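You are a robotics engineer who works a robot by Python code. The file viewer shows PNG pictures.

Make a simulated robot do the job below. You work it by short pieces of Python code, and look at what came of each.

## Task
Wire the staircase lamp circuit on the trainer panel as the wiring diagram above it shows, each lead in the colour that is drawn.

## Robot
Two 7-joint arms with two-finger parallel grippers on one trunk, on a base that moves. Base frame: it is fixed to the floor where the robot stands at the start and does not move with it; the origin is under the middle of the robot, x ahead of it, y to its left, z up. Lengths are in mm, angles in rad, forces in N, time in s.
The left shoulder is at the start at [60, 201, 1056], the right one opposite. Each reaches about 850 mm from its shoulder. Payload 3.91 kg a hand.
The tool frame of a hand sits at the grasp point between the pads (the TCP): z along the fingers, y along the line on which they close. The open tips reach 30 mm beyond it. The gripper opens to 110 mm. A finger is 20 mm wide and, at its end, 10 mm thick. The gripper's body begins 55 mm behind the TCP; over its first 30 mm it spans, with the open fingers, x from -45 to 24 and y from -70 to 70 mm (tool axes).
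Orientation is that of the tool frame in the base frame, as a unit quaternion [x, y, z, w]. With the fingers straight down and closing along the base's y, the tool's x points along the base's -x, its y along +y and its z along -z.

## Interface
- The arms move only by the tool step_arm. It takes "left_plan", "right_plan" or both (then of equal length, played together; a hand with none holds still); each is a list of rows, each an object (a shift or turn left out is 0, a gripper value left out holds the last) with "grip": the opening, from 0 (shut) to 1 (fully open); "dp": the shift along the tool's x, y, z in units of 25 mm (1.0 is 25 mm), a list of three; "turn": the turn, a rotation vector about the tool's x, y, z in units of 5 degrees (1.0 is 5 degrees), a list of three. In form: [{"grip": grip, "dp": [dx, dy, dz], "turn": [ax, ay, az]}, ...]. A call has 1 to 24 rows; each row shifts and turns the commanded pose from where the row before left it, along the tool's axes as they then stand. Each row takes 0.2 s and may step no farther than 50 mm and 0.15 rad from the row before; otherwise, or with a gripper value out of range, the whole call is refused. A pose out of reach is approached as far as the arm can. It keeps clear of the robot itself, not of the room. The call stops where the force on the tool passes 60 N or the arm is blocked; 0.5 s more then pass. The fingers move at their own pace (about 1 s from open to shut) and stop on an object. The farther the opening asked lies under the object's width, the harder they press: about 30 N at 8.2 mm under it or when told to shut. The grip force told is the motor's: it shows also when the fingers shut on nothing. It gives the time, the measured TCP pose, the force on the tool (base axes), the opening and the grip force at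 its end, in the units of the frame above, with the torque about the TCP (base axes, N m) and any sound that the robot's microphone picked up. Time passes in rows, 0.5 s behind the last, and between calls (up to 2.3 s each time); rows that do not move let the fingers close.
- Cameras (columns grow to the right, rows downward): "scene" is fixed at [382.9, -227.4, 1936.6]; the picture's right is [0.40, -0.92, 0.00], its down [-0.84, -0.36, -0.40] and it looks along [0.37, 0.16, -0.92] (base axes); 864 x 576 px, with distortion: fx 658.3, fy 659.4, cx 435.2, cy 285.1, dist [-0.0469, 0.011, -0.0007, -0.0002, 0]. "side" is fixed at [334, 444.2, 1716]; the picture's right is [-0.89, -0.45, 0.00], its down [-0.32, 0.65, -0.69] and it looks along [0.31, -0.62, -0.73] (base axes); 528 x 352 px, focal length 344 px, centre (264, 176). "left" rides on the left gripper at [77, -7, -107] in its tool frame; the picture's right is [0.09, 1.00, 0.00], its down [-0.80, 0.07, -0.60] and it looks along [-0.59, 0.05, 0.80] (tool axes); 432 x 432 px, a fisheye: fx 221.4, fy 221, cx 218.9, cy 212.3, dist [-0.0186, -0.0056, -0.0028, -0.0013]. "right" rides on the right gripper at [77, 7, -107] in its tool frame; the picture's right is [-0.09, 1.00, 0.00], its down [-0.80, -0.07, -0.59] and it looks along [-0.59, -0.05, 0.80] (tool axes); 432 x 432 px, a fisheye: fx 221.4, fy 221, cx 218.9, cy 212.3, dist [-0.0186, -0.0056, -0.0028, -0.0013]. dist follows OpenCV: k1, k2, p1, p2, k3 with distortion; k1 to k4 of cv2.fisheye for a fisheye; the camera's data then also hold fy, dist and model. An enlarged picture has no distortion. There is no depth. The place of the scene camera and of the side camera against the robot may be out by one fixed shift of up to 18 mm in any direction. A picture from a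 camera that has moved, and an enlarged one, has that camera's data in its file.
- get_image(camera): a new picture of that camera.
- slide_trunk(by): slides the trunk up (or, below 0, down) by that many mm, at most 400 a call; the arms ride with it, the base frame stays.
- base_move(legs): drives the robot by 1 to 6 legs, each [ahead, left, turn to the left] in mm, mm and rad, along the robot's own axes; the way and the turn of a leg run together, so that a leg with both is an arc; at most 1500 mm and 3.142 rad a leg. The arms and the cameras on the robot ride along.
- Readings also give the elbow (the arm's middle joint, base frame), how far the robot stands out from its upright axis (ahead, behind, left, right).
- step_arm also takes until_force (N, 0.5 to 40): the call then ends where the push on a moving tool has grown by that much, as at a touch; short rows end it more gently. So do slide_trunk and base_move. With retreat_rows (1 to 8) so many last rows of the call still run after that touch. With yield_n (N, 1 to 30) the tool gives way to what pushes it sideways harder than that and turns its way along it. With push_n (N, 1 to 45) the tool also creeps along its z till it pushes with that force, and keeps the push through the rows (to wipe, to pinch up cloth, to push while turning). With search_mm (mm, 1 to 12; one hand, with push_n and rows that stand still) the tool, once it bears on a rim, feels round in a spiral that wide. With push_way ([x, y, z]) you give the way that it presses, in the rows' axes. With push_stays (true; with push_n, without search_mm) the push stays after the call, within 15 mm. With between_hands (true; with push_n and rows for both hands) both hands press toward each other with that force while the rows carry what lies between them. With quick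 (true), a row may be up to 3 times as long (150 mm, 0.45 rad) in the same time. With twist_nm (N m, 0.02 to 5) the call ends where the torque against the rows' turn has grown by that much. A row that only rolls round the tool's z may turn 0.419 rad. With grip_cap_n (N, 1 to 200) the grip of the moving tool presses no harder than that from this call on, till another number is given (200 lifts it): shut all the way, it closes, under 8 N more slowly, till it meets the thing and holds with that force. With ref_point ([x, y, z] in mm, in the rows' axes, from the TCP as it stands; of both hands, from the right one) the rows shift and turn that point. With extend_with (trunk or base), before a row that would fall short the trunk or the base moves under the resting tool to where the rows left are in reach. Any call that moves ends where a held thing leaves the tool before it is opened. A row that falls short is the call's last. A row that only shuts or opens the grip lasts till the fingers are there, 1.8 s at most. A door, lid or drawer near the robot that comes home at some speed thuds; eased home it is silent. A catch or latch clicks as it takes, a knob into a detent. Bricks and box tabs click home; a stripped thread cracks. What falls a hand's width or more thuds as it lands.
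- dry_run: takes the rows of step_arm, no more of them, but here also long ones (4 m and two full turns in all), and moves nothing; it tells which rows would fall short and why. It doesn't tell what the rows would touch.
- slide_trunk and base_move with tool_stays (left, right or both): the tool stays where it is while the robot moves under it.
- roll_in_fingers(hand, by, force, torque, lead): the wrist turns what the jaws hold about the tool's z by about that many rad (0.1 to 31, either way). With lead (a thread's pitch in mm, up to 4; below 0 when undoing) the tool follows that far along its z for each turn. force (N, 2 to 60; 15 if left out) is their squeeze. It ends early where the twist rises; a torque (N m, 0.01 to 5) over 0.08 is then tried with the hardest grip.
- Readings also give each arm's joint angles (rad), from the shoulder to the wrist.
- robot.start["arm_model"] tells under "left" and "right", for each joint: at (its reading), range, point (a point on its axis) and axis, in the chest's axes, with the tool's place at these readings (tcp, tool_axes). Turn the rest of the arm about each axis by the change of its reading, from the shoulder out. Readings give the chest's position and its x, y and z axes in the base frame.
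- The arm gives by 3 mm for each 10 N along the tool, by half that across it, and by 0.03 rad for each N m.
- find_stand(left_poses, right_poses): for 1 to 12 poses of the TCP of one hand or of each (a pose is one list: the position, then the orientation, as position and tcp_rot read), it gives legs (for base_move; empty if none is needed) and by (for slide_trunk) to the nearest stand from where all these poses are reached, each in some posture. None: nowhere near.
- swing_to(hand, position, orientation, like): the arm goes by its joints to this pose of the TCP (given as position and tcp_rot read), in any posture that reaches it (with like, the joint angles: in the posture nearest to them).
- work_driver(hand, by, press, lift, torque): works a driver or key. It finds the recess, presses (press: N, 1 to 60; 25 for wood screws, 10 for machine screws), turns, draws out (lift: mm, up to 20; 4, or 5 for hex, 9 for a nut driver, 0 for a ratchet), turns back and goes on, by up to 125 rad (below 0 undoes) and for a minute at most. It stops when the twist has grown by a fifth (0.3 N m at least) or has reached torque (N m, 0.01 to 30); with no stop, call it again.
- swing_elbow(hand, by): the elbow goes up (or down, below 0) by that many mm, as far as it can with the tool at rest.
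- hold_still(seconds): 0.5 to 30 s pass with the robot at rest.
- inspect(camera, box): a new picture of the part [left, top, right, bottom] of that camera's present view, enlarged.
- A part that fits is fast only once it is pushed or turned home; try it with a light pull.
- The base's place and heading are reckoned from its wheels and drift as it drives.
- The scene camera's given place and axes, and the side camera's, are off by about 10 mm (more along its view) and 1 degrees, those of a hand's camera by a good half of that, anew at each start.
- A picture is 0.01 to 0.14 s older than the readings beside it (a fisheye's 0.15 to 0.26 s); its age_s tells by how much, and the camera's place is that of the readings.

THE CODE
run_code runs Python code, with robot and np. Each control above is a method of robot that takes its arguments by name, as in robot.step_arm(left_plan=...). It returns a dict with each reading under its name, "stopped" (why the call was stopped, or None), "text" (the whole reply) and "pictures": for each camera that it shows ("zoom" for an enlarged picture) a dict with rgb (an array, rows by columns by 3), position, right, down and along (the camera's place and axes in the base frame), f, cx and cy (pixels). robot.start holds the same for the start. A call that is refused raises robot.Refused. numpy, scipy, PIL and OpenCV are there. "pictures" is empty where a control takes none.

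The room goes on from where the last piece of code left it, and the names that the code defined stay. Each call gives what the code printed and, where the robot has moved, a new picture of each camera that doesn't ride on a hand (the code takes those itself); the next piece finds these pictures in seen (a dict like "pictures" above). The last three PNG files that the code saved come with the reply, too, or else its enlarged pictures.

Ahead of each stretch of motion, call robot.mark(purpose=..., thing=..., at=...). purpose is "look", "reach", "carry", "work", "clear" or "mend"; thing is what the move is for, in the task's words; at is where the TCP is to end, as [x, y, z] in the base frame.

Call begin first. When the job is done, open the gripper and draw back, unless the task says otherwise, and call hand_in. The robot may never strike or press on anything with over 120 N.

Request:
begin()

```text
The code runs in /workdir/runs/start0.
clock: 0.0
left_position: [305.9, 41.2, 1266.5]
left_tcp_rot: [0.0, 1.0, 0.0, 0.0]
left_wrist_force: [-0.4, -0.6, -0.7]
left_wrist_torque: [0.01, 0.0, -0.02]
left_gripper_width: 109.9
left_gripper_force: 0.1
left_joint angles: [-0.909, 0.206, -0.047, 1.346, -0.223, 1.854, 0.829]
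left_elbow: [101.9, 264.3, 1382.4]
right_position: [325.2, -191.2, 1258.6]
right_tcp_rot: [0.0, 1.0, 0.0, -0.001]
right_wrist_force: [0.0, 0.2, -0.2]
right_wrist_torque: [0.0, -0.01, 0.01]
right_gripper_width: 110.1
right_gripper_force: 0.1
right_joint angles: [0.22, -0.021, 0.719, 1.452, -0.305, 1.866, 0.433]
right_elbow: [54.5, -313.9, 1376.9]
trunk travel left (down, up): [-500.0, 90.0]
robot x, y, heading: [0.4, -2.5, 0.002]
stands out: [375.0, 287.0, 342.0, 392.0]
chest position: [1.0, 0.4, 1055.1]
chest axes: [[1.0, 0.0, -0.001], [0.0, 1.0, 0.0003], [0.001, -0.0003, 1.0]]
at 0 s; pictures: scene, side
```

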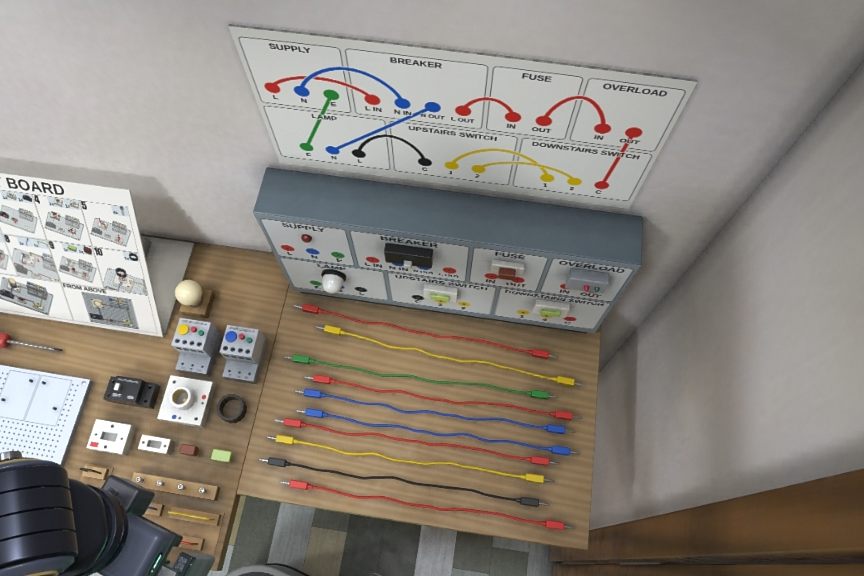

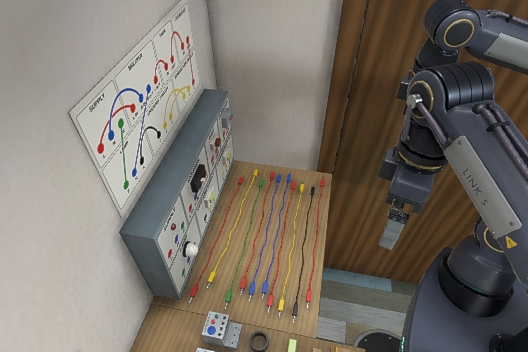

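```python
import numpy as np, cv2, json
from PIL import Image
print(robot.start.keys())
print(json.dumps(robot.start['arm_model'],default=lambda x: x.tolist() if hasattr(x,'tolist') else str(x)))
for k,v in robot.start['pictures'].items():
    print(k,{a:b for a,b in v.items() if a!='rgb'})
r=robot.inspect(camera='scene',box=[220,10,710,230]); z1=r['pictures']['zoom']; Image.fromarray(z1['rgb']).save('z1.png')
print({a:b for a,b in z1.items() if a!='rgb'}, z1['rgb'].shape)
r=robot.inspect(camera='scene',box=[245,190,450,325]); z2=r['pictures']['zoom']; Image.fromarray(z2['rgb']).save('z2.png')
r=robot.inspect(camera='scene',box=[440,215,645,350]); z3=r['pictures']['zoom']; Image.fromarray(z3['rgb']).save('z3.png')
```

```text
dict_keys(['stopped', 'text', 'clock', 'left_position', 'left_tcp_rot', 'left_wrist_force', 'left_wrist_torque', 'left_gripper_width', 'left_gripper_force', 'left_joint angles', 'left_elbow', 'right_position', 'right_tcp_rot', 'right_wrist_force', 'right_wrist_torque', 'right_gripper_width', 'right_gripper_force', 'right_joint angles', 'right_elbow', 'trunk travel left (down, up)', 'robot x, y, heading', 'stands out', 'chest position', 'chest axes', 'pictures', 'arm_model'])
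{"left": {"at": [-0.91001, 0.2063, -0.04643, 1.34582, -0.22427, 1.85319, 0.82938], "range": [[-2.25147, 2.25147], [-1.46608, 2.05949], [-2.56563, 2.56563], [0.03491, 2.6529], [-2.86234, 2.86234], [-2.00713, 2.00713], [-3.00197, 3.00197]], "point": [[59.1, 146.5, -151.0], [59.0, 201.8, 0.2], [71.6, 220.4, 99.1], [101.1, 264.0, 329.8], [165.9, 193.2, 357.7], [303.4, 43.0, 417.0], [303.5, 43.0, 347.0]], "axis": [[-0.0009, 0.3432, 0.9393], [0.7898, 0.5764, -0.2099], [-0.1248, -0.184, -0.975], [0.7611, 0.6127, -0.213], [-0.6483, 0.7082, -0.2795], [0.7375, 0.6753, 0.0005], [-0.001, 0.0004, 1.0]], "slides": [false, false, false, false, false, false, false], "tcp": [303.6, 42.9, 212.0], "tool_axes": [[-1.0, -0.0001, -0.001], [-0.0001, 1.0, -0.0004], [0.001, -0.0004, -1.0]]}, "right": {"at": [0.22026, -0.02164, 0.71995, 1.45159, -0.30491, 1.86541, 0.43319], "range": [[-2.25147, 2.25147], [-1.46608, 2.05949], [-2.56563, 2.56563], [0.03491, 2.6529], [-2.86234, 2.86234], [-2.00713, 2.00713], [-3.00197, 3.00197]], "point": [[59.1, -145.9, -150.9], [59.0, -201.0, 0.3], [56.7, -235.3, 95.8], [51.5, -315.3, 318.4], [138.2, -275.3, 347.4], [322.5, -190.1, 409.1], [322.6, -190.1, 339.1]], "axis": [[0.0009, 0.3426, -0.9395], [0.2181, 0.9168, 0.3345], [-0.022, -0.3381, 0.9409], [-0.4793, 0.8295, 0.2868], [0.8685, 0.4013, 0.291], [-0.4193, 0.9079, -0.0005], [0.0007, -0.0002, -1.0]], "slides": [false, false, false, false, false, false, false], "tcp": [322.7, -190.2, 204.1], "tool_axes": [[-1.0, 0.0006, -0.0007], [0.0006, 1.0, -0.0002], [0.0007, -0.0002, -1.0]]}}
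scene {'position': array([ 382.9, -227.4, 1936.6]), 'right': array([ 0.3957, -0.9184,  0.    ]), 'down': array([-0.8419, -0.3628, -0.3995]), 'along': array([ 0.3669,  0.1581, -0.9167]), 'f': 658.3, 'cx': 435.2, 'cy': 285.1, 'fy': 659.4, 'dist': array([-0.0469,  0.011 , -0.0007, -0.0002,  0.    ]), 'model': 'radial', 'age_s': 0.115}
right {'position': array([ 246.9, -182.2, 1364.9]), 'right': array([8.740e-02, 9.962e-01, 3.000e-04]), 'down': array([ 0.8016, -0.0705,  0.5937]), 'along': array([ 0.5914, -0.0517, -0.8048]), 'f': 221.4, 'cx': 218.9, 'cy': 212.3, 'fy': 221.0, 'dist': array([-0.0186, -0.0056, -0.0028, -0.0013]), 'model': 'fisheye', 'age_s': 0.193}
left {'position': array([ 228.1,   36.3, 1372.6]), 'right': array([-0.0884,  0.9961,  0.0012]), 'down': array([0.8013, 0.0704, 0.594 ]), 'along': array([ 0.5916,  0.0534, -0.8044]), 'f': 221.4, 'cx': 218.9, 'cy': 212.3, 'fy': 221.0, 'dist': array([-0.0186, -0.0056, -0.0028, -0.0013]), 'model': 'fisheye', 'age_s': 0.239}
side {'position': array([ 334. ,  444.2, 1716. ]), 'right': array([-0.8942, -0.4477,  0.    ]), 'down': array([-0.3247,  0.6485, -0.6885]), 'along': array([ 0.3082, -0.6157, -0.7252]), 'f': 344.1, 'cx': 264.0, 'cy': 176.0, 'age_s': 0.102}
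{'position': array([ 382.9, -227.4, 1936.6]), 'right': array([ 0.3957, -0.9184,  0.    ]), 'down': array([-0.8419, -0.3628, -0.3995]), 'along': array([ 0.3669,  0.1581, -0.9167]), 'f': 1144.8, 'cx': 378.6, 'cy': 521.9, 'age_s': 0.115} (576, 864, 3)
at 0 s; pictures: z1.png, z2.png, z3.png
```

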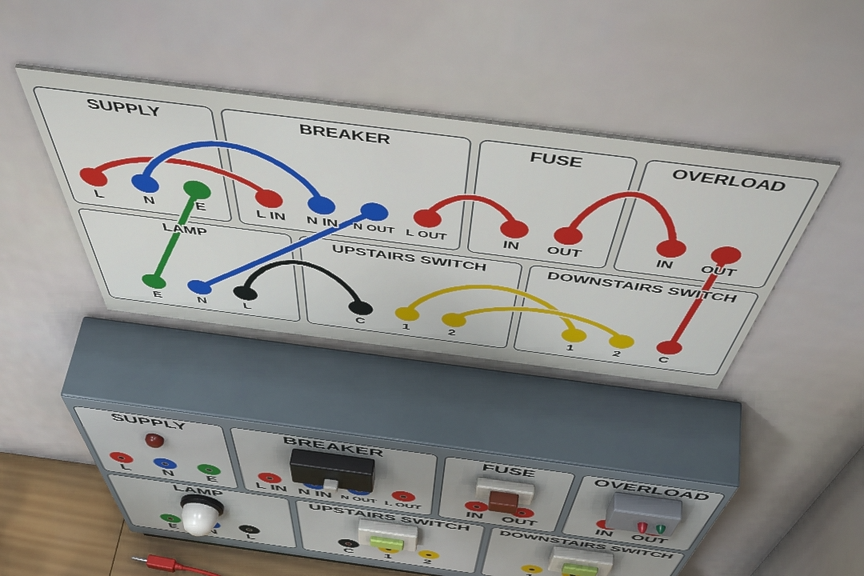

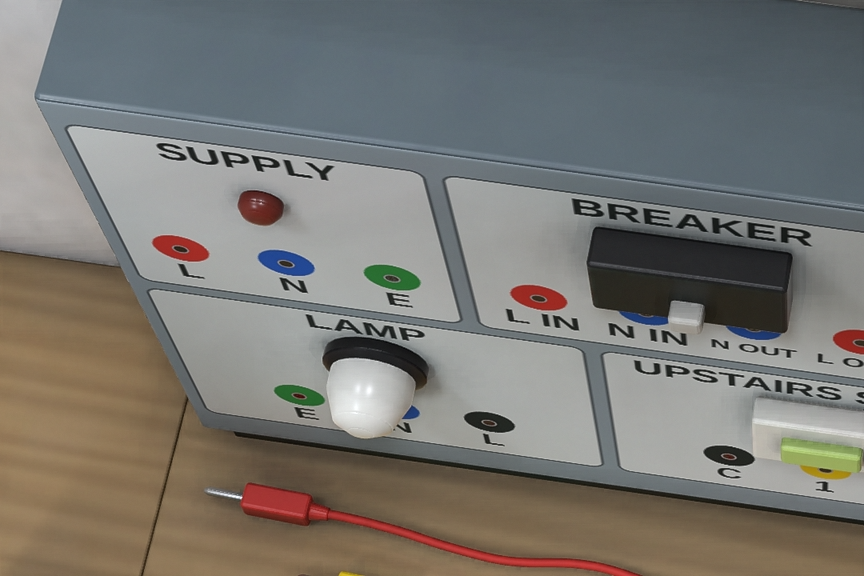

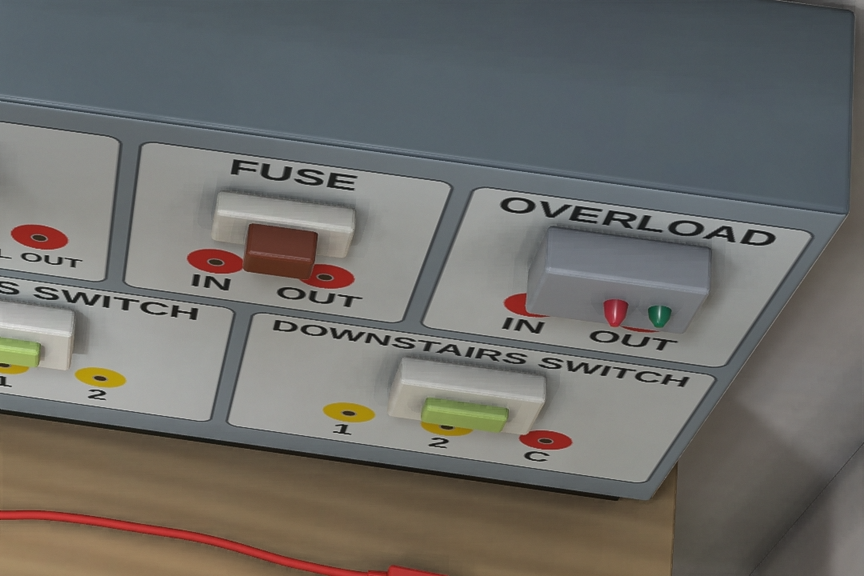

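```python
def zoom(cam,box,name=None):
    z=robot.inspect(camera=cam,box=[int(b) for b in box])['pictures']['zoom']
    if name: Image.fromarray(z['rgb']).save(name)
    return z
def pic(cam,name=None,scale=1):
    p=robot.get_image(camera=cam)['pictures'][cam]
    if name:
        im=Image.fromarray(p['rgb'])
        if scale!=1: im=im.resize((im.width*scale,im.height*scale),Image.LANCZOS)
        im.save(name)
    return p
zy=zoom('scene',[430,120,620,220],'z1.png')
pl0=pic('left','l.png',2); pr0=pic('right','r.png',2)
```

```text
at 0 s; pictures: z1.png, l.png, r.png
```

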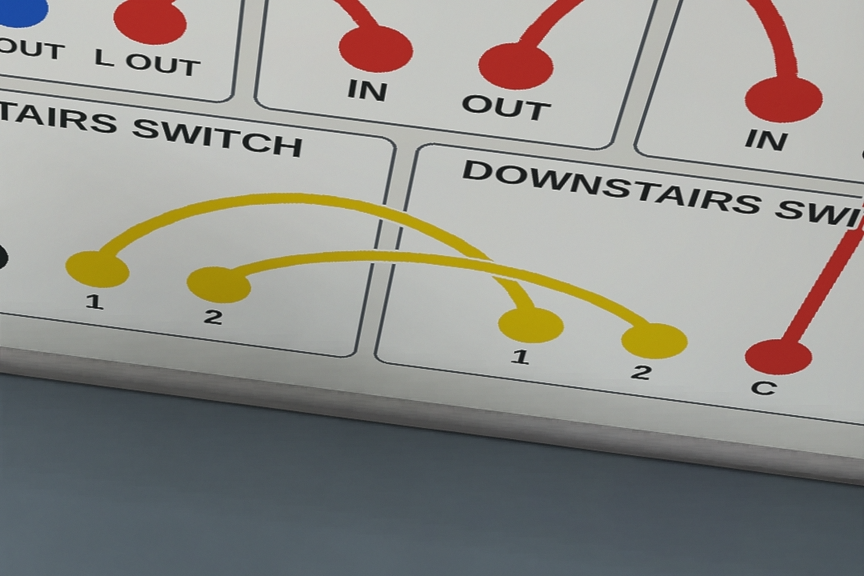

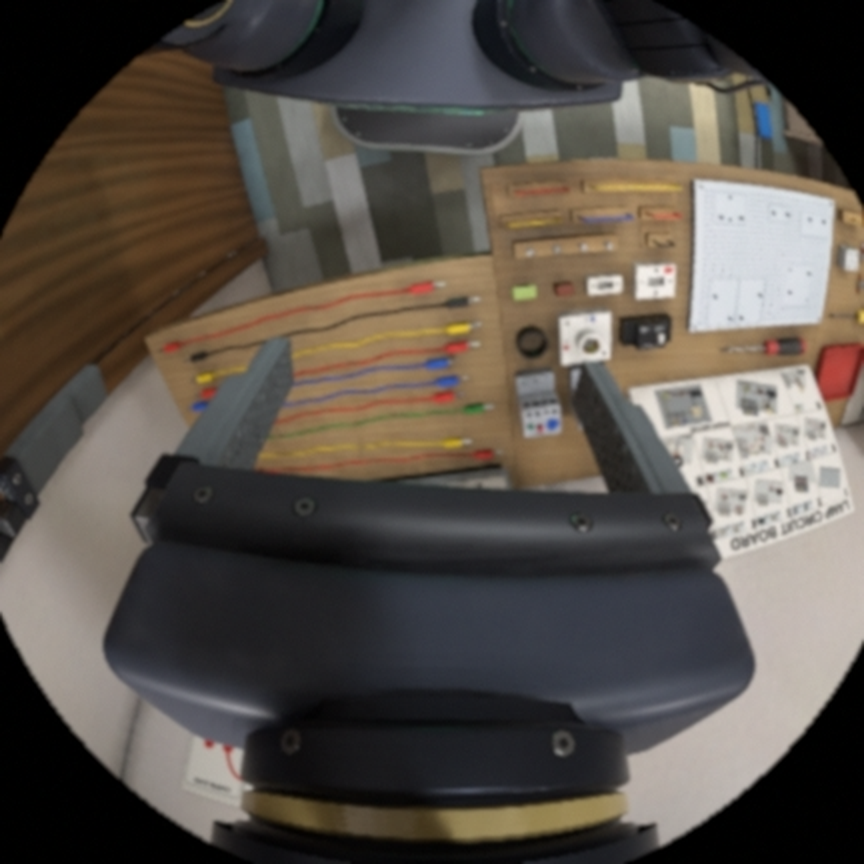

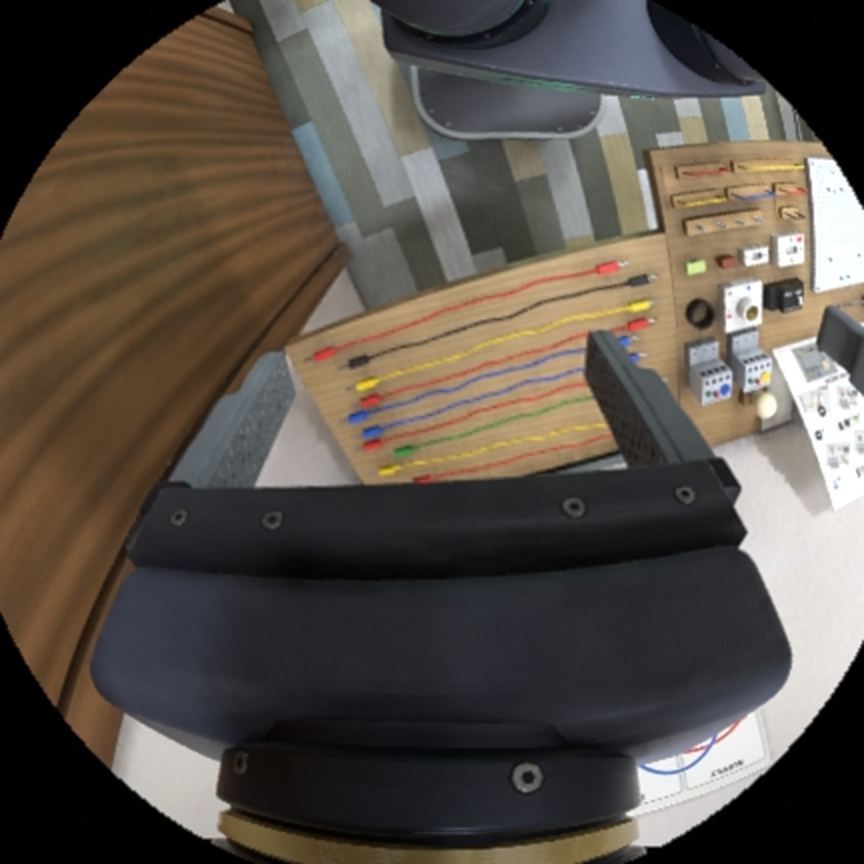

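```python
zL=zoom('scene',[240,295,400,500],'z1.png')
zR=zoom('scene',[470,335,620,545],'z2.png')
zS=zoom('side',[110,80,350,330],'z3.png')
for z in (zL,zR,zS): print(z['rgb'].shape,z['f'],z['cx'],z['cy'])
```

```text
(576, 864, 3) 1834.6 755.4 -27.8
(576, 864, 3) 1782.9 131.6 -135.1
(352, 528, 3) 484.4 311.9 135.2
at 0 s; pictures: z1.png, z2.png, z3.png
```

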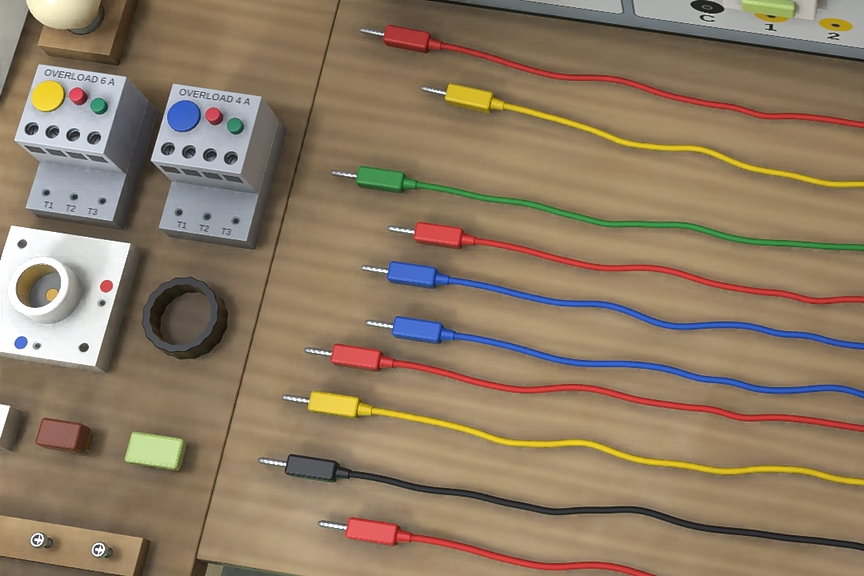

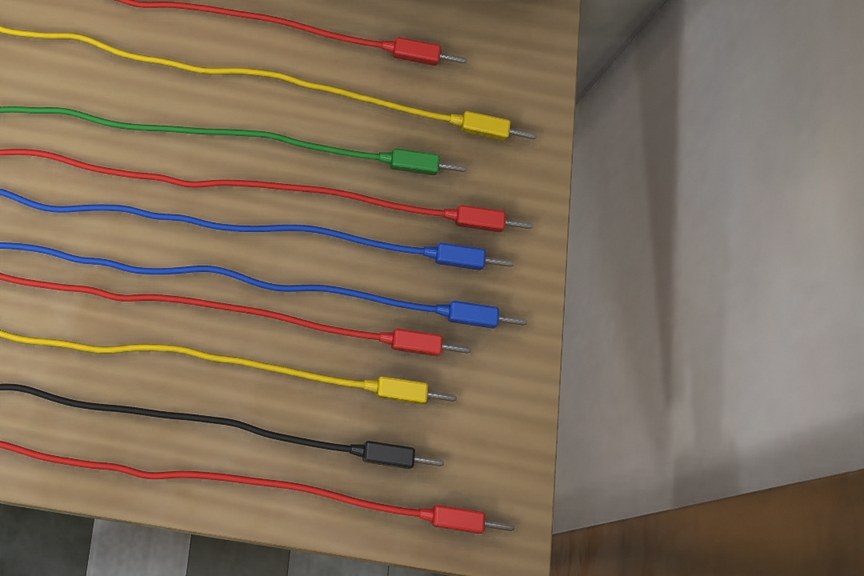

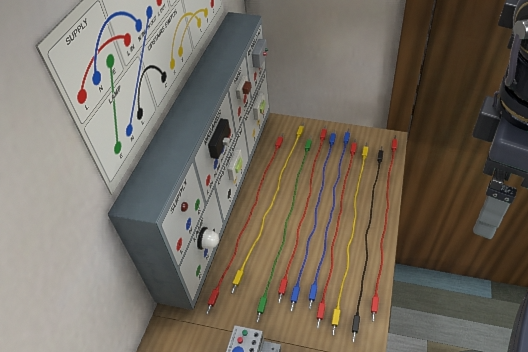

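```python
def ray(p,u,v):
    if p.get('model')=='fisheye':
        K=np.array([[p['f'],0,p['cx']],[0,p['fy'],p['cy']],[0,0,1.]])
        x=(u-p['cx'])/p['f']; y=(v-p['cy'])/p['fy']; td=np.hypot(x,y); th=td; k=p['dist']
        for _ in range(20): th=td/(1+k[0]*th**2+k[1]*th**4+k[2]*th**6+k[3]*th**8)
        s=np.sin(th)/max(td,1e-9); d=np.array([x*s,y*s,np.cos(th)])
    elif p.get('model')=='radial':
        K=np.array([[p['f'],0,p['cx']],[0,p['fy'],p['cy']],[0,0,1.]])
        q=cv2.undistortPoints(np.array([[[u,v]]],float),K,np.array(p['dist']))[0,0]; d=np.array([q[0],q[1],1])
    else: d=np.array([(u-p['cx'])/p['f'],(v-p['cy'])/p['f'],1])
    w=d[0]*np.array(p['right'])+d[1]*np.array(p['down'])+d[2]*np.array(p['along'])
    return np.array(p['position'],float),w/np.linalg.norm(w)
def tri(rays):
    A=np.zeros((3,3));b=np.zeros(3)
    for o,d in rays:
        M=np.eye(3)-np.outer(d,d);A+=M;b+=M@o
    x=np.linalg.solve(A,b)
    return x,[float(np.linalg.norm(np.cross(x-o,d))) for o,d in rays]
def proj(p,X):
    X=np.array(X,float)-p['position']; c=np.array([X@p['right'],X@p['down'],X@p['along']])
    if p.get('model')=='fisheye':
        r=np.hypot(c[0],c[1]); th=np.arctan2(r,c[2]); k=p['dist']; td=th*(1+k[0]*th**2+k[1]*th**4+k[2]*th**6+k[3]*th**8)
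        return np.array([p['cx']+p['f']*td*c[0]/r,p['cy']+p['fy']*td*c[1]/r])
    if p.get('model')=='radial':
        K=np.array([[p['f'],0,p['cx']],[0,p['fy'],p['cy']],[0,0,1.]])
        return cv2.projectPoints(c[None],np.zeros(3),np.zeros(3),K,np.array(p['dist']))[0][0,0]
    return np.array([p['cx']+p['f']*c[0]/c[2],p['cy']+p['f']*c[1]/c[2]])
def save(p,name,s=1):
    im=Image.fromarray(p['rgb'])
    if s!=1: im=im.resize((int(im.width*s),int(im.height*s)),Image.LANCZOS)
    im.save(name)
sA=zoom('side',[180,265,312,330]); save(sA,'z1.png',2)
sB=zoom('side',[225,155,340,205]); save(sB,'z2.png',2)
sC=zoom('side',[140,195,240,300]); save(sC,'z3.png',2)
```

```text
at 0 s; pictures: z1.png, z2.png, z3.png
```

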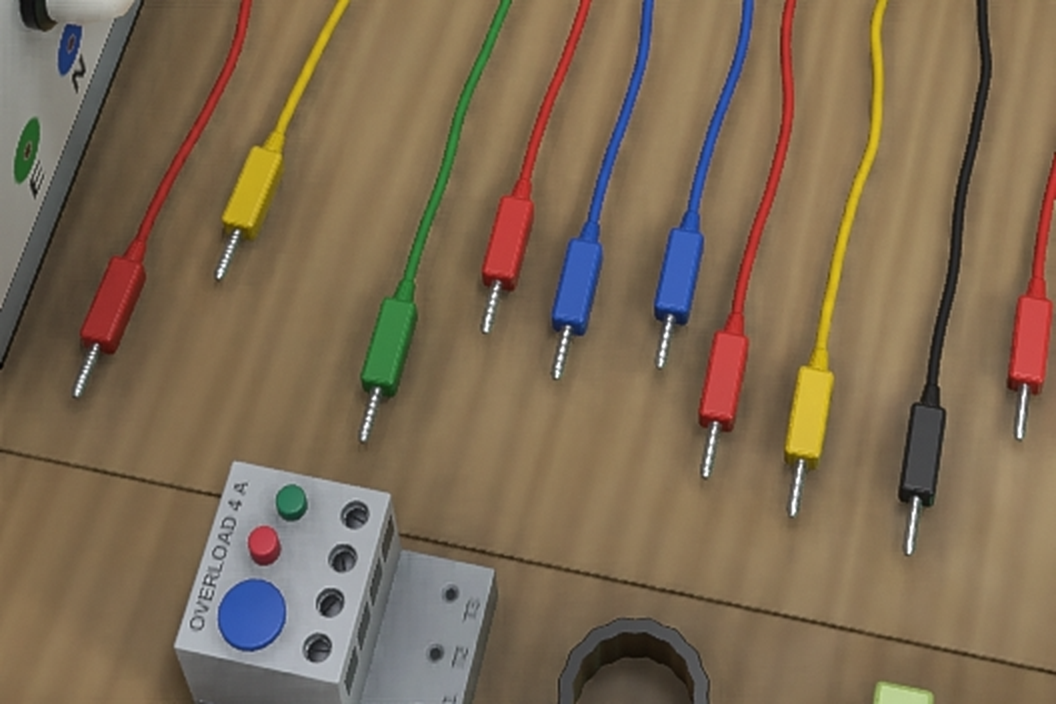

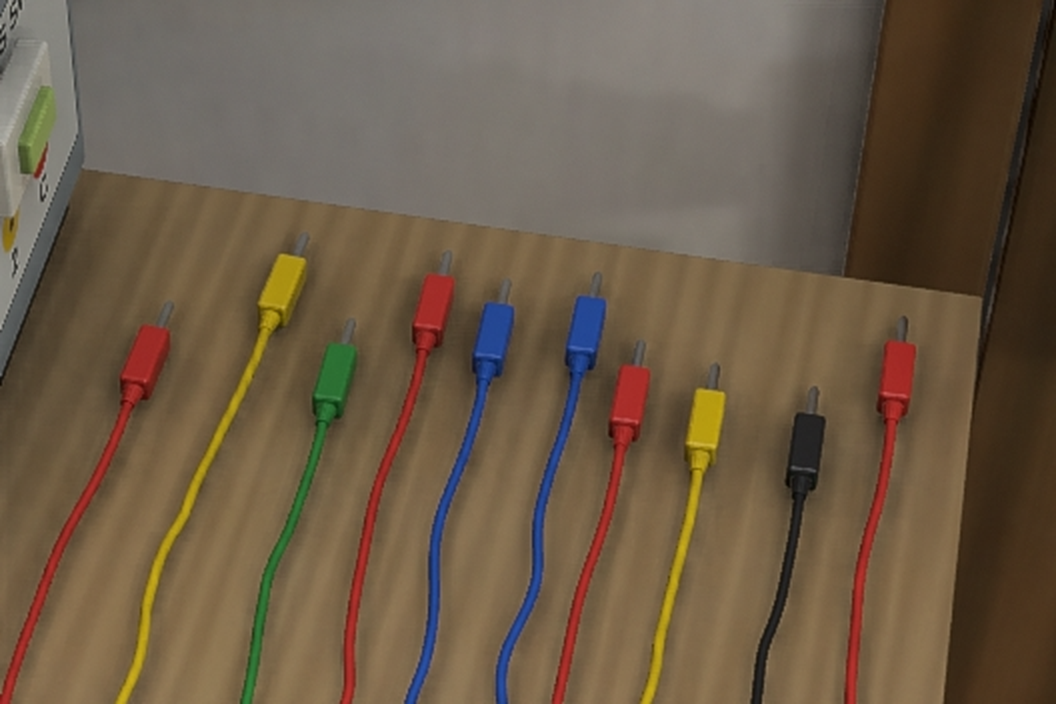

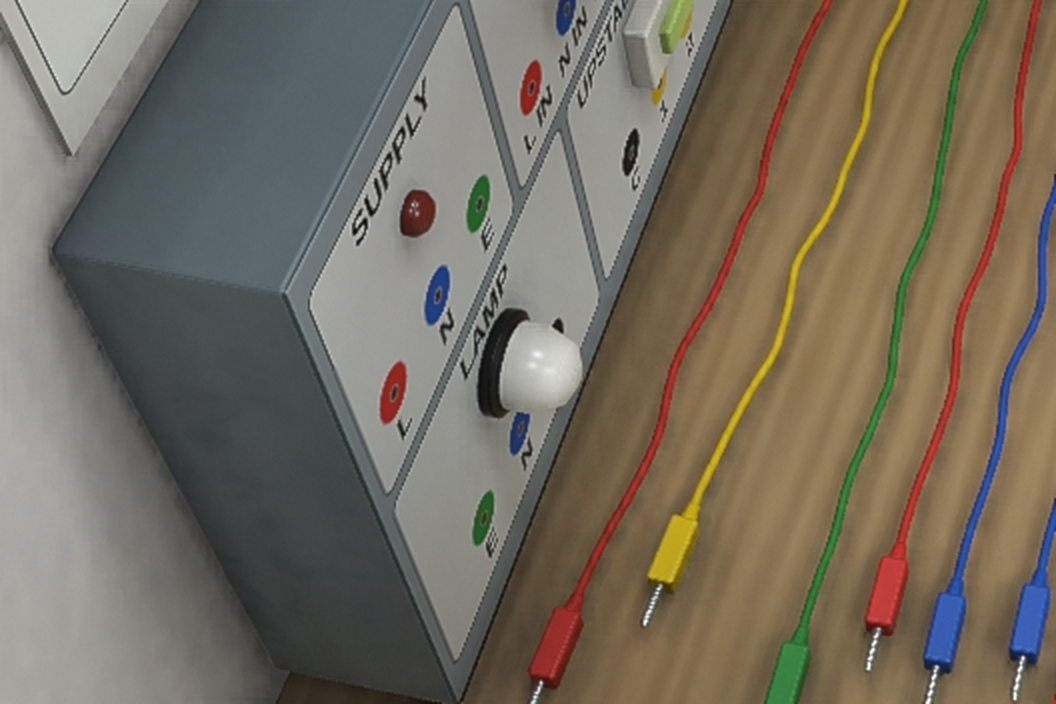

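```python
np.set_printoptions(precision=1,suppress=True,linewidth=160)
cols=['red','yellow','green','red','blue','blue','red','yellow','black','red']
tipL_scene=[(361,31),(422,88),(332,173),(389,228),(363,268),(367,322),(305,350),(283,397),(259,460),(319,523)]
tipR_scene=[(466,60),(536,135),(465,168),(532,225),(513,263),(527,322),(470,349),(456,398),(443,463),(514,527)]
tipL_side=[(76,397),(219,279),(364,441),(485,332),(557,378),(661,367),(706,477),(793,516),(909,554),(1020,438)]
tipR_side=[(169,303),(304,234),(350,320),(448,252),(507,281),(598,273),(640,342),(714,365),(814,387),(903,317)]
TL=[];TR=[]
for i in range(10):
    a,e=tri([ray(zL,*tipL_scene[i]),ray(sA,(tipL_side[i][0]-.5)/2,(tipL_side[i][1]-.5)/2)])
    b,e2=tri([ray(zR,*tipR_scene[i]),ray(sB,(tipR_side[i][0]-.5)/2,(tipR_side[i][1]-.5)/2)])
    TL.append(a);TR.append(b)
    print(i,cols[i],a,np.array(e),b,np.array(e2),np.linalg.norm(a-b).round(1),np.degrees(np.arctan2(*(a-b)[[1,0]])).round(1))
for n,a,b in [('SL',(180,248),(393,392)),('SN',(286,263),(437,295)),('SE',(391,278),(479,204)),('BLI',(538,297),(531,87)),('LE',(299,395),(484,518)),('UC',(729,456),(631,152)),('cornerTL',(37,98),(285,293)),('cornerBL',(203,426),(458,704))]:
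    x,e=tri([ray(z2,*a),ray(sC,(b[0]-.5)/2,(b[1]-.5)/2)]);print(n,x,np.array(e))
```

```text
0 red [688.3 187.3 814.1] [2.3 2.3] [ 787.  -290.4  819. ] [1.9 1.9] 487.8 101.7
1 yellow [668.  131.4 815.8] [2.6 2.6] [ 757.1 -347.9  819.3] [2. 2.] 487.5 100.5
2 green [594.2 157.5 815.9] [2.7 2.7] [ 718.7 -313.1  820. ] [1.8 1.8] 486.7 104.8
3 red [576.6 107.2 816.5] [2.7 2.7] [ 700.6 -363.5  820.5] [2. 2.] 486.8 104.8
4 blue [547.4 110.2 816.1] [2.8 2.8] [ 673.3 -360.2  819.6] [2.2 2.2] 487.0 105.0
5 blue [518.   91.6 817.1] [3.1 3.1] [ 642.4 -379.4  820.6] [2. 2.] 487.1 104.8
6 red [488.  118.2 817.5] [2.9 2.9] [ 613.  -352.5  820.4] [2.2 2.2] 487.1 104.9
7 yellow [457.5 116.8 817. ] [3.1 3.1] [ 582.6 -354.2  820.3] [2. 2.] 487.3 104.9
8 black [419.1 111.4 817.9] [3.2 3.2] [ 543.7 -359.2  822. ] [2.1 2.1] 486.8 104.8
9 red [401.2  60.9 818.9] [3.3 3.3] [ 526.2 -409.3  822. ] [2.3 2.3] 486.5 104.9
SL [ 716.5  168.4 1016.9] [1. 1.]
SN [ 726.8  129.4 1016.6] [1. 1.]
SE [ 736.5   90.7 1017.1] [1. 1.]
BLI [ 750.7   37.2 1017.5] [1. 1.]
LE [722.3 146.4 886.2] [2. 2.]
UC [768.2 -28.6 886.8] [1.6 1.6]
cornerTL [ 710.5  195.9 1119.6] [0.7 0.7]
cornerBL [709.9 197.2 831.9] [2.5 2.5]
at 0 s; pictures: none, as the robot has not moved
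```

```python
g1=zoom('side',[350,110,470,260]); save(g1,'z1.png',2)
g2=zoom('right',[60,150,170,260]); save(g2,'z2.png',2)
g3=zoom('right',[270,150,380,260]); save(g3,'z3.png',2)
S0=robot.start['pictures']['scene']; D0=robot.start['pictures']['side']
def onz(r,z):
    o,d=r; return o+d*(z-o[2])/d[2]
ang=np.radians(14.8); N=np.array([np.cos(ang),np.sin(ang),0]); T=np.array([-np.sin(ang),np.cos(ang),0]); U=np.array([0,0,1.])
def ntz(x): x=np.array(x); return np.array([x@N,x@T,x[2]])
def plan_int(r1,r2):
    (o1,d1),(o2,d2)=r1,r2
    s=np.linalg.solve(np.array([d1[:2],-d2[:2]]).T,(o2-o1)[:2]); return o1+s[0]*d1,o2+s[1]*d2
print('doorframe',[ntz(x) for x in plan_int(ray(S0,864,470),ray(D0,343,0))],[ntz(x) for x in plan_int(ray(S0,600,526),ray(D0,320,170))])
print('corner',[ntz(x) for x in plan_int(ray(S0,864,60),ray(D0,203,0))])
for n,p in [('tabFR',(588,549)),('tabBR',(599,335)),('tabFL',(238,493)),('tabBL',(288,290)),('tab2FR',(222,570))]:
    print(n,ntz(onz(ray(S0,*p),812)))
for i in range(10): print(i,cols[i],ntz(TL[i]),ntz(TR[i]))
```

```text
doorframe [array([ 429. , -637.6, 1420.1]), array([ 429. , -637.6, 1378.2])] [array([ 416. , -573.1,  808.6]), array([ 416. , -573.1,  807. ])]
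corner [array([ 832.8, -673. , 1437. ]), array([ 832.8, -673. , 1336.9])]
tabFR [ 377.8 -555.2  812. ]
tabBR [ 743.4 -552.9  812. ]
tabFL [378.7  21.5 812. ]
tabBL [746.4  24.4 812. ]
tab2FR [259.8  16.4 812. ]
0 red [713.3   5.2 814.1] [ 686.8 -481.8  819. ]
1 yellow [679.4 -43.6 815.8] [ 643.1 -529.8  819.3]
2 green [614.8   0.5 815.9] [ 614.9 -486.3  820. ]
3 red [584.9 -43.6 816.5] [ 584.5 -530.4  820.5]
4 blue [557.4 -33.3 816.1] [ 559.  -520.3  819.6]
5 blue [524.2 -43.8 817.1] [ 524.1 -530.9  820.6]
6 red [502.  -10.4 817.5] [ 502.6 -497.4  820.4]
7 yellow [472.2  -4.  817. ] [ 472.8 -491.2  820.3]
8 black [433.7   0.7 817.9] [ 433.9 -486.1  822. ]
9 red [403.5 -43.6 818.9] [ 404.2 -530.1  822. ]
at 0 s; pictures: z1.png, z2.png, z3.png
```

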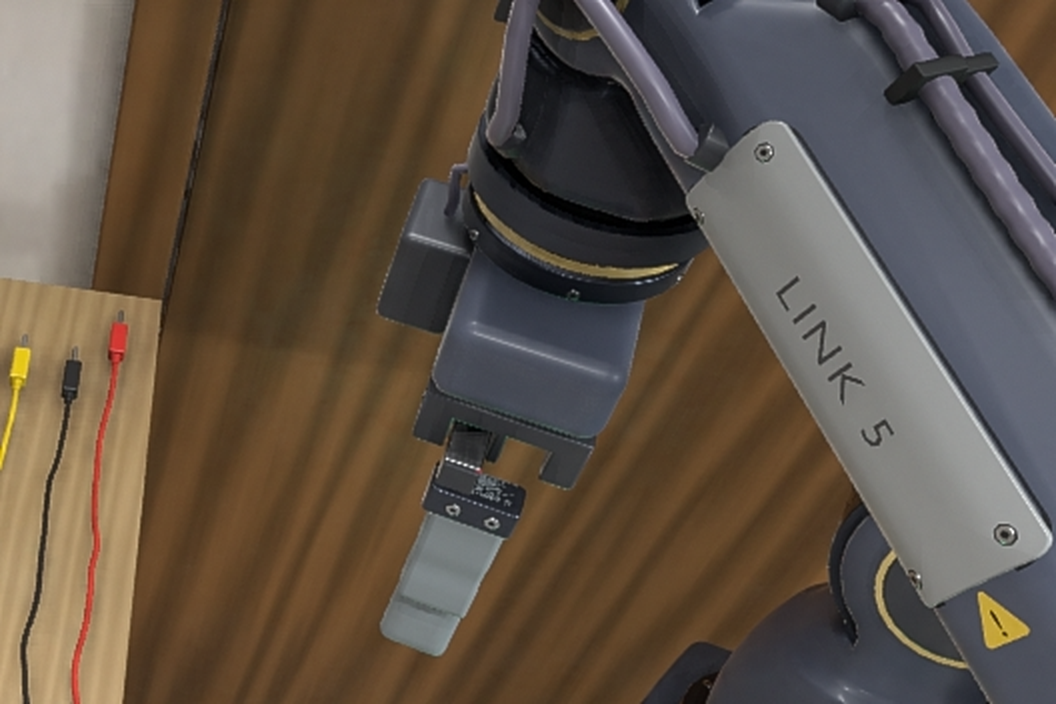

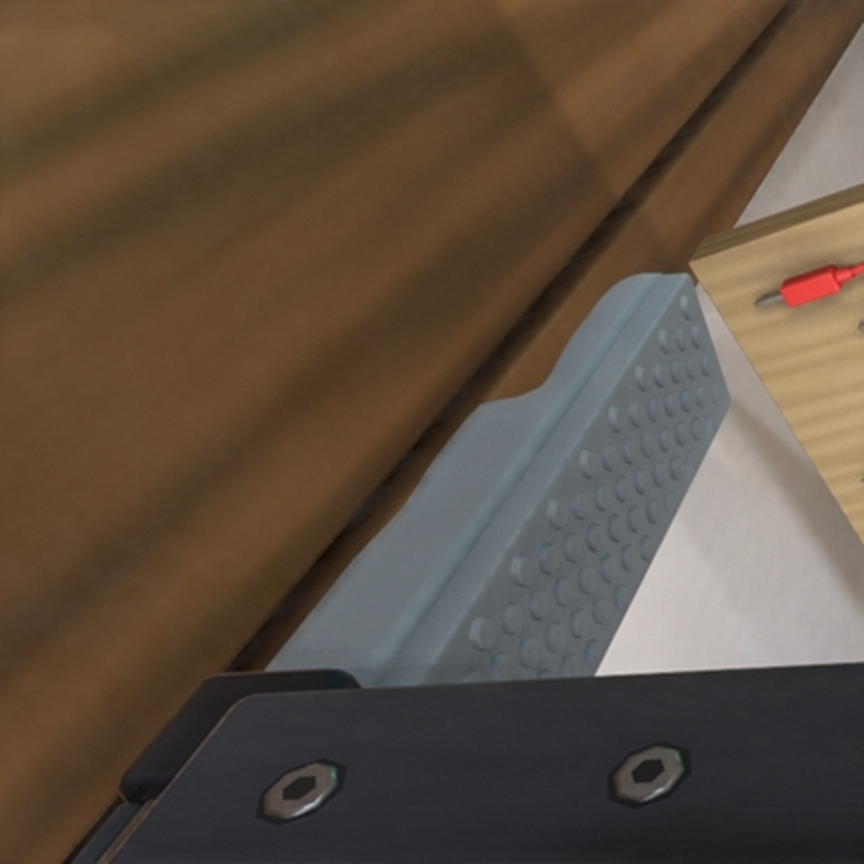

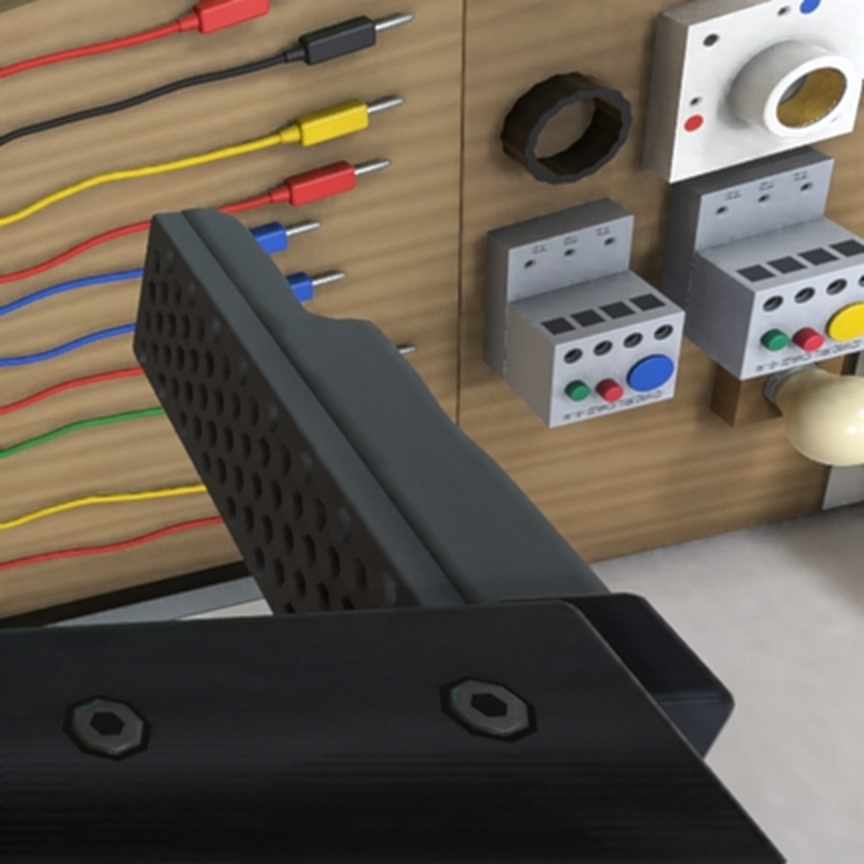

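```python
p1=zoom('scene',[255,210,399,306]); save(p1,'z1.png',1.5)
p2=zoom('scene',[365,225,509,321]); save(p2,'z2.png',1.5)
p3=zoom('scene',[480,240,624,336]); save(p3,'z3.png',1.5)
```

```text
at 0 s; pictures: z1.png, z2.png, z3.png
```

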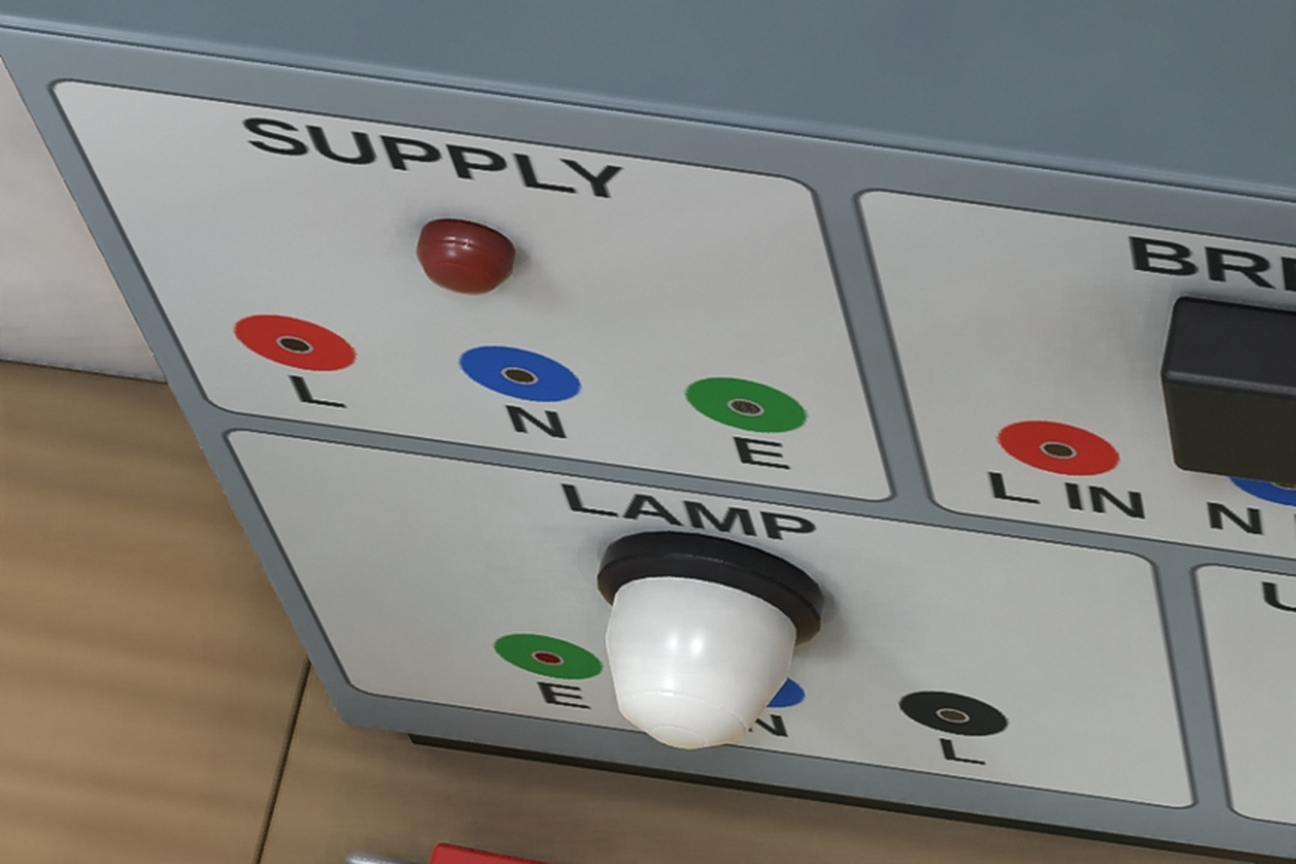

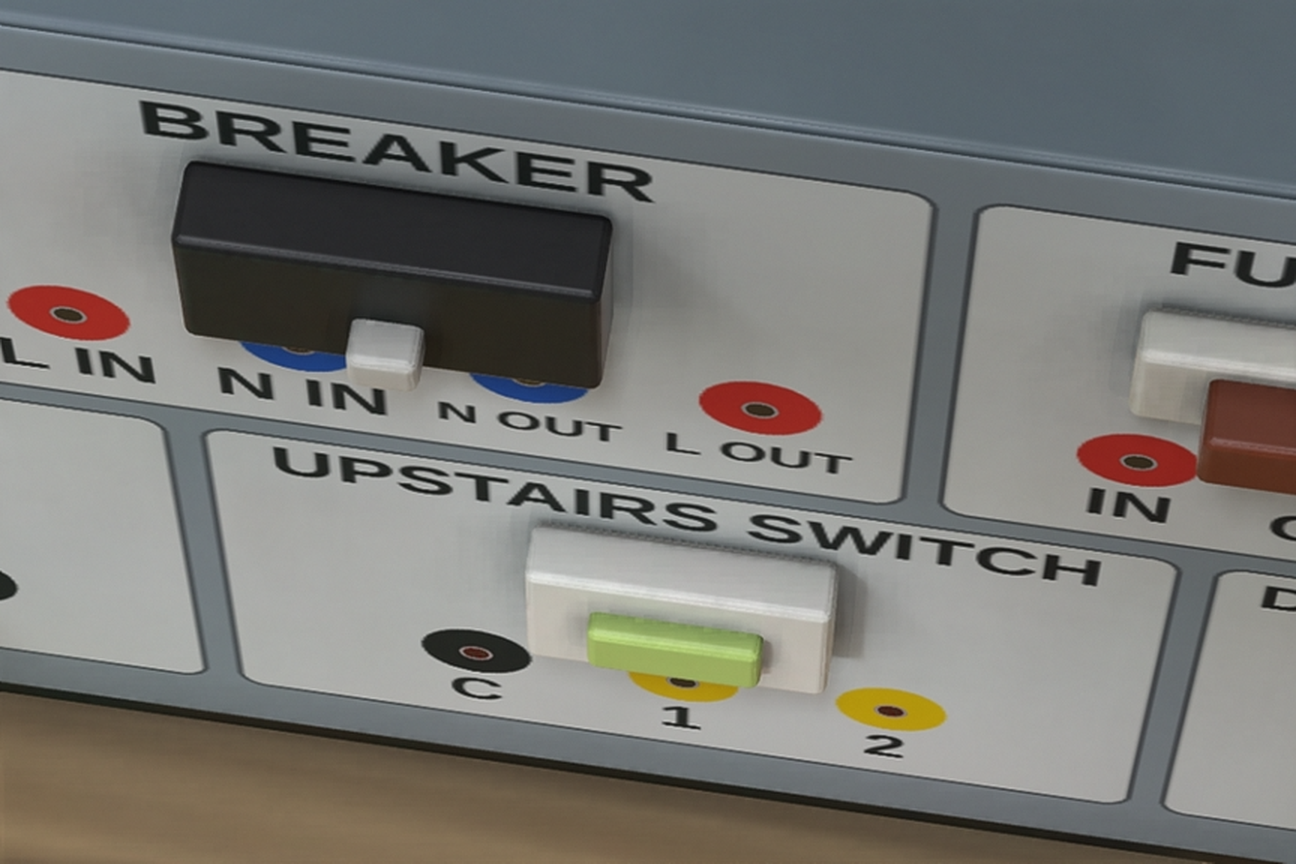

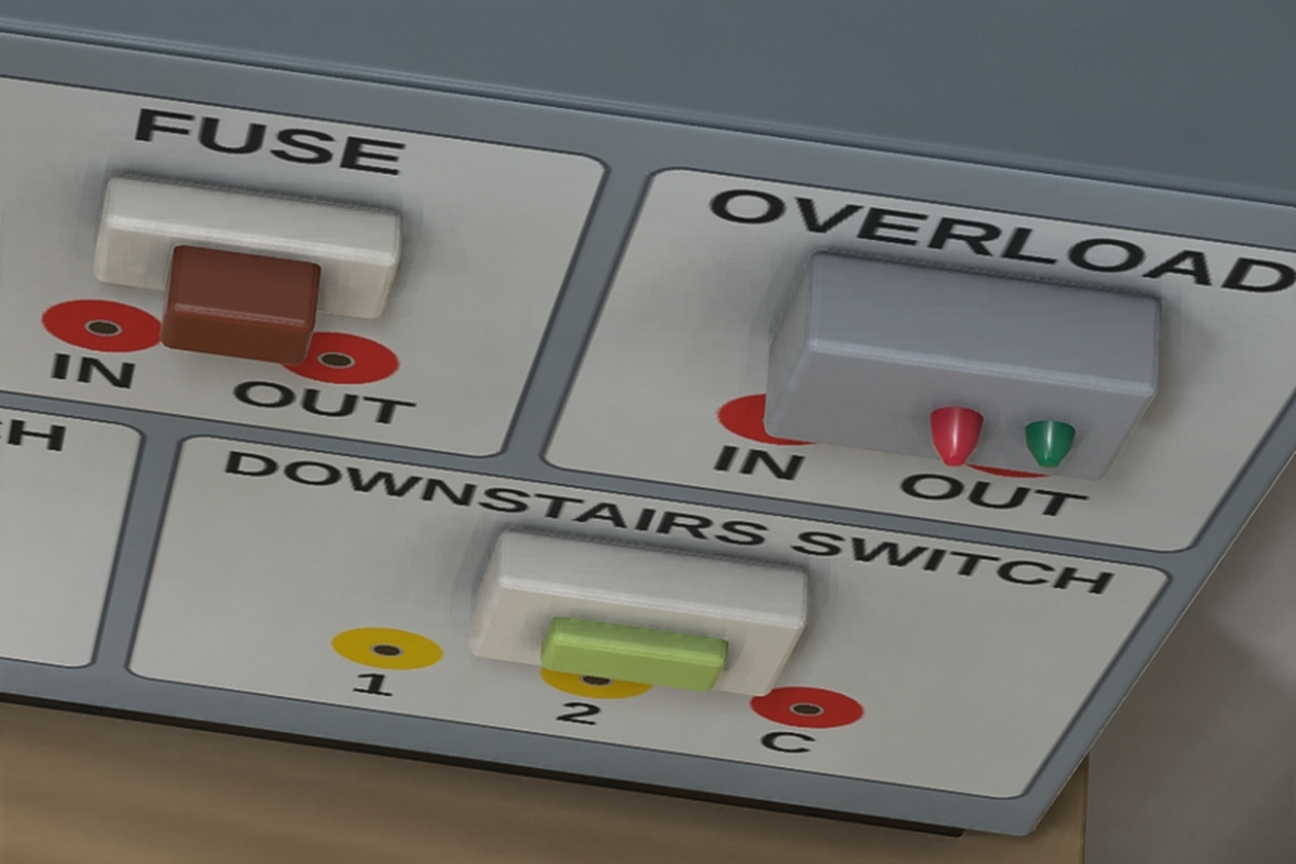

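```python
q1=zoom('side',[165,150,255,230]); save(q1,'z1.png',2.5)
q2=zoom('side',[185,90,275,170]); save(q2,'z2.png',2.5)
hL=zoom('left',[175,135,275,240]); save(hL,'z3.png',2)
```

```text
at 0 s; pictures: z1.png, z2.png, z3.png
```

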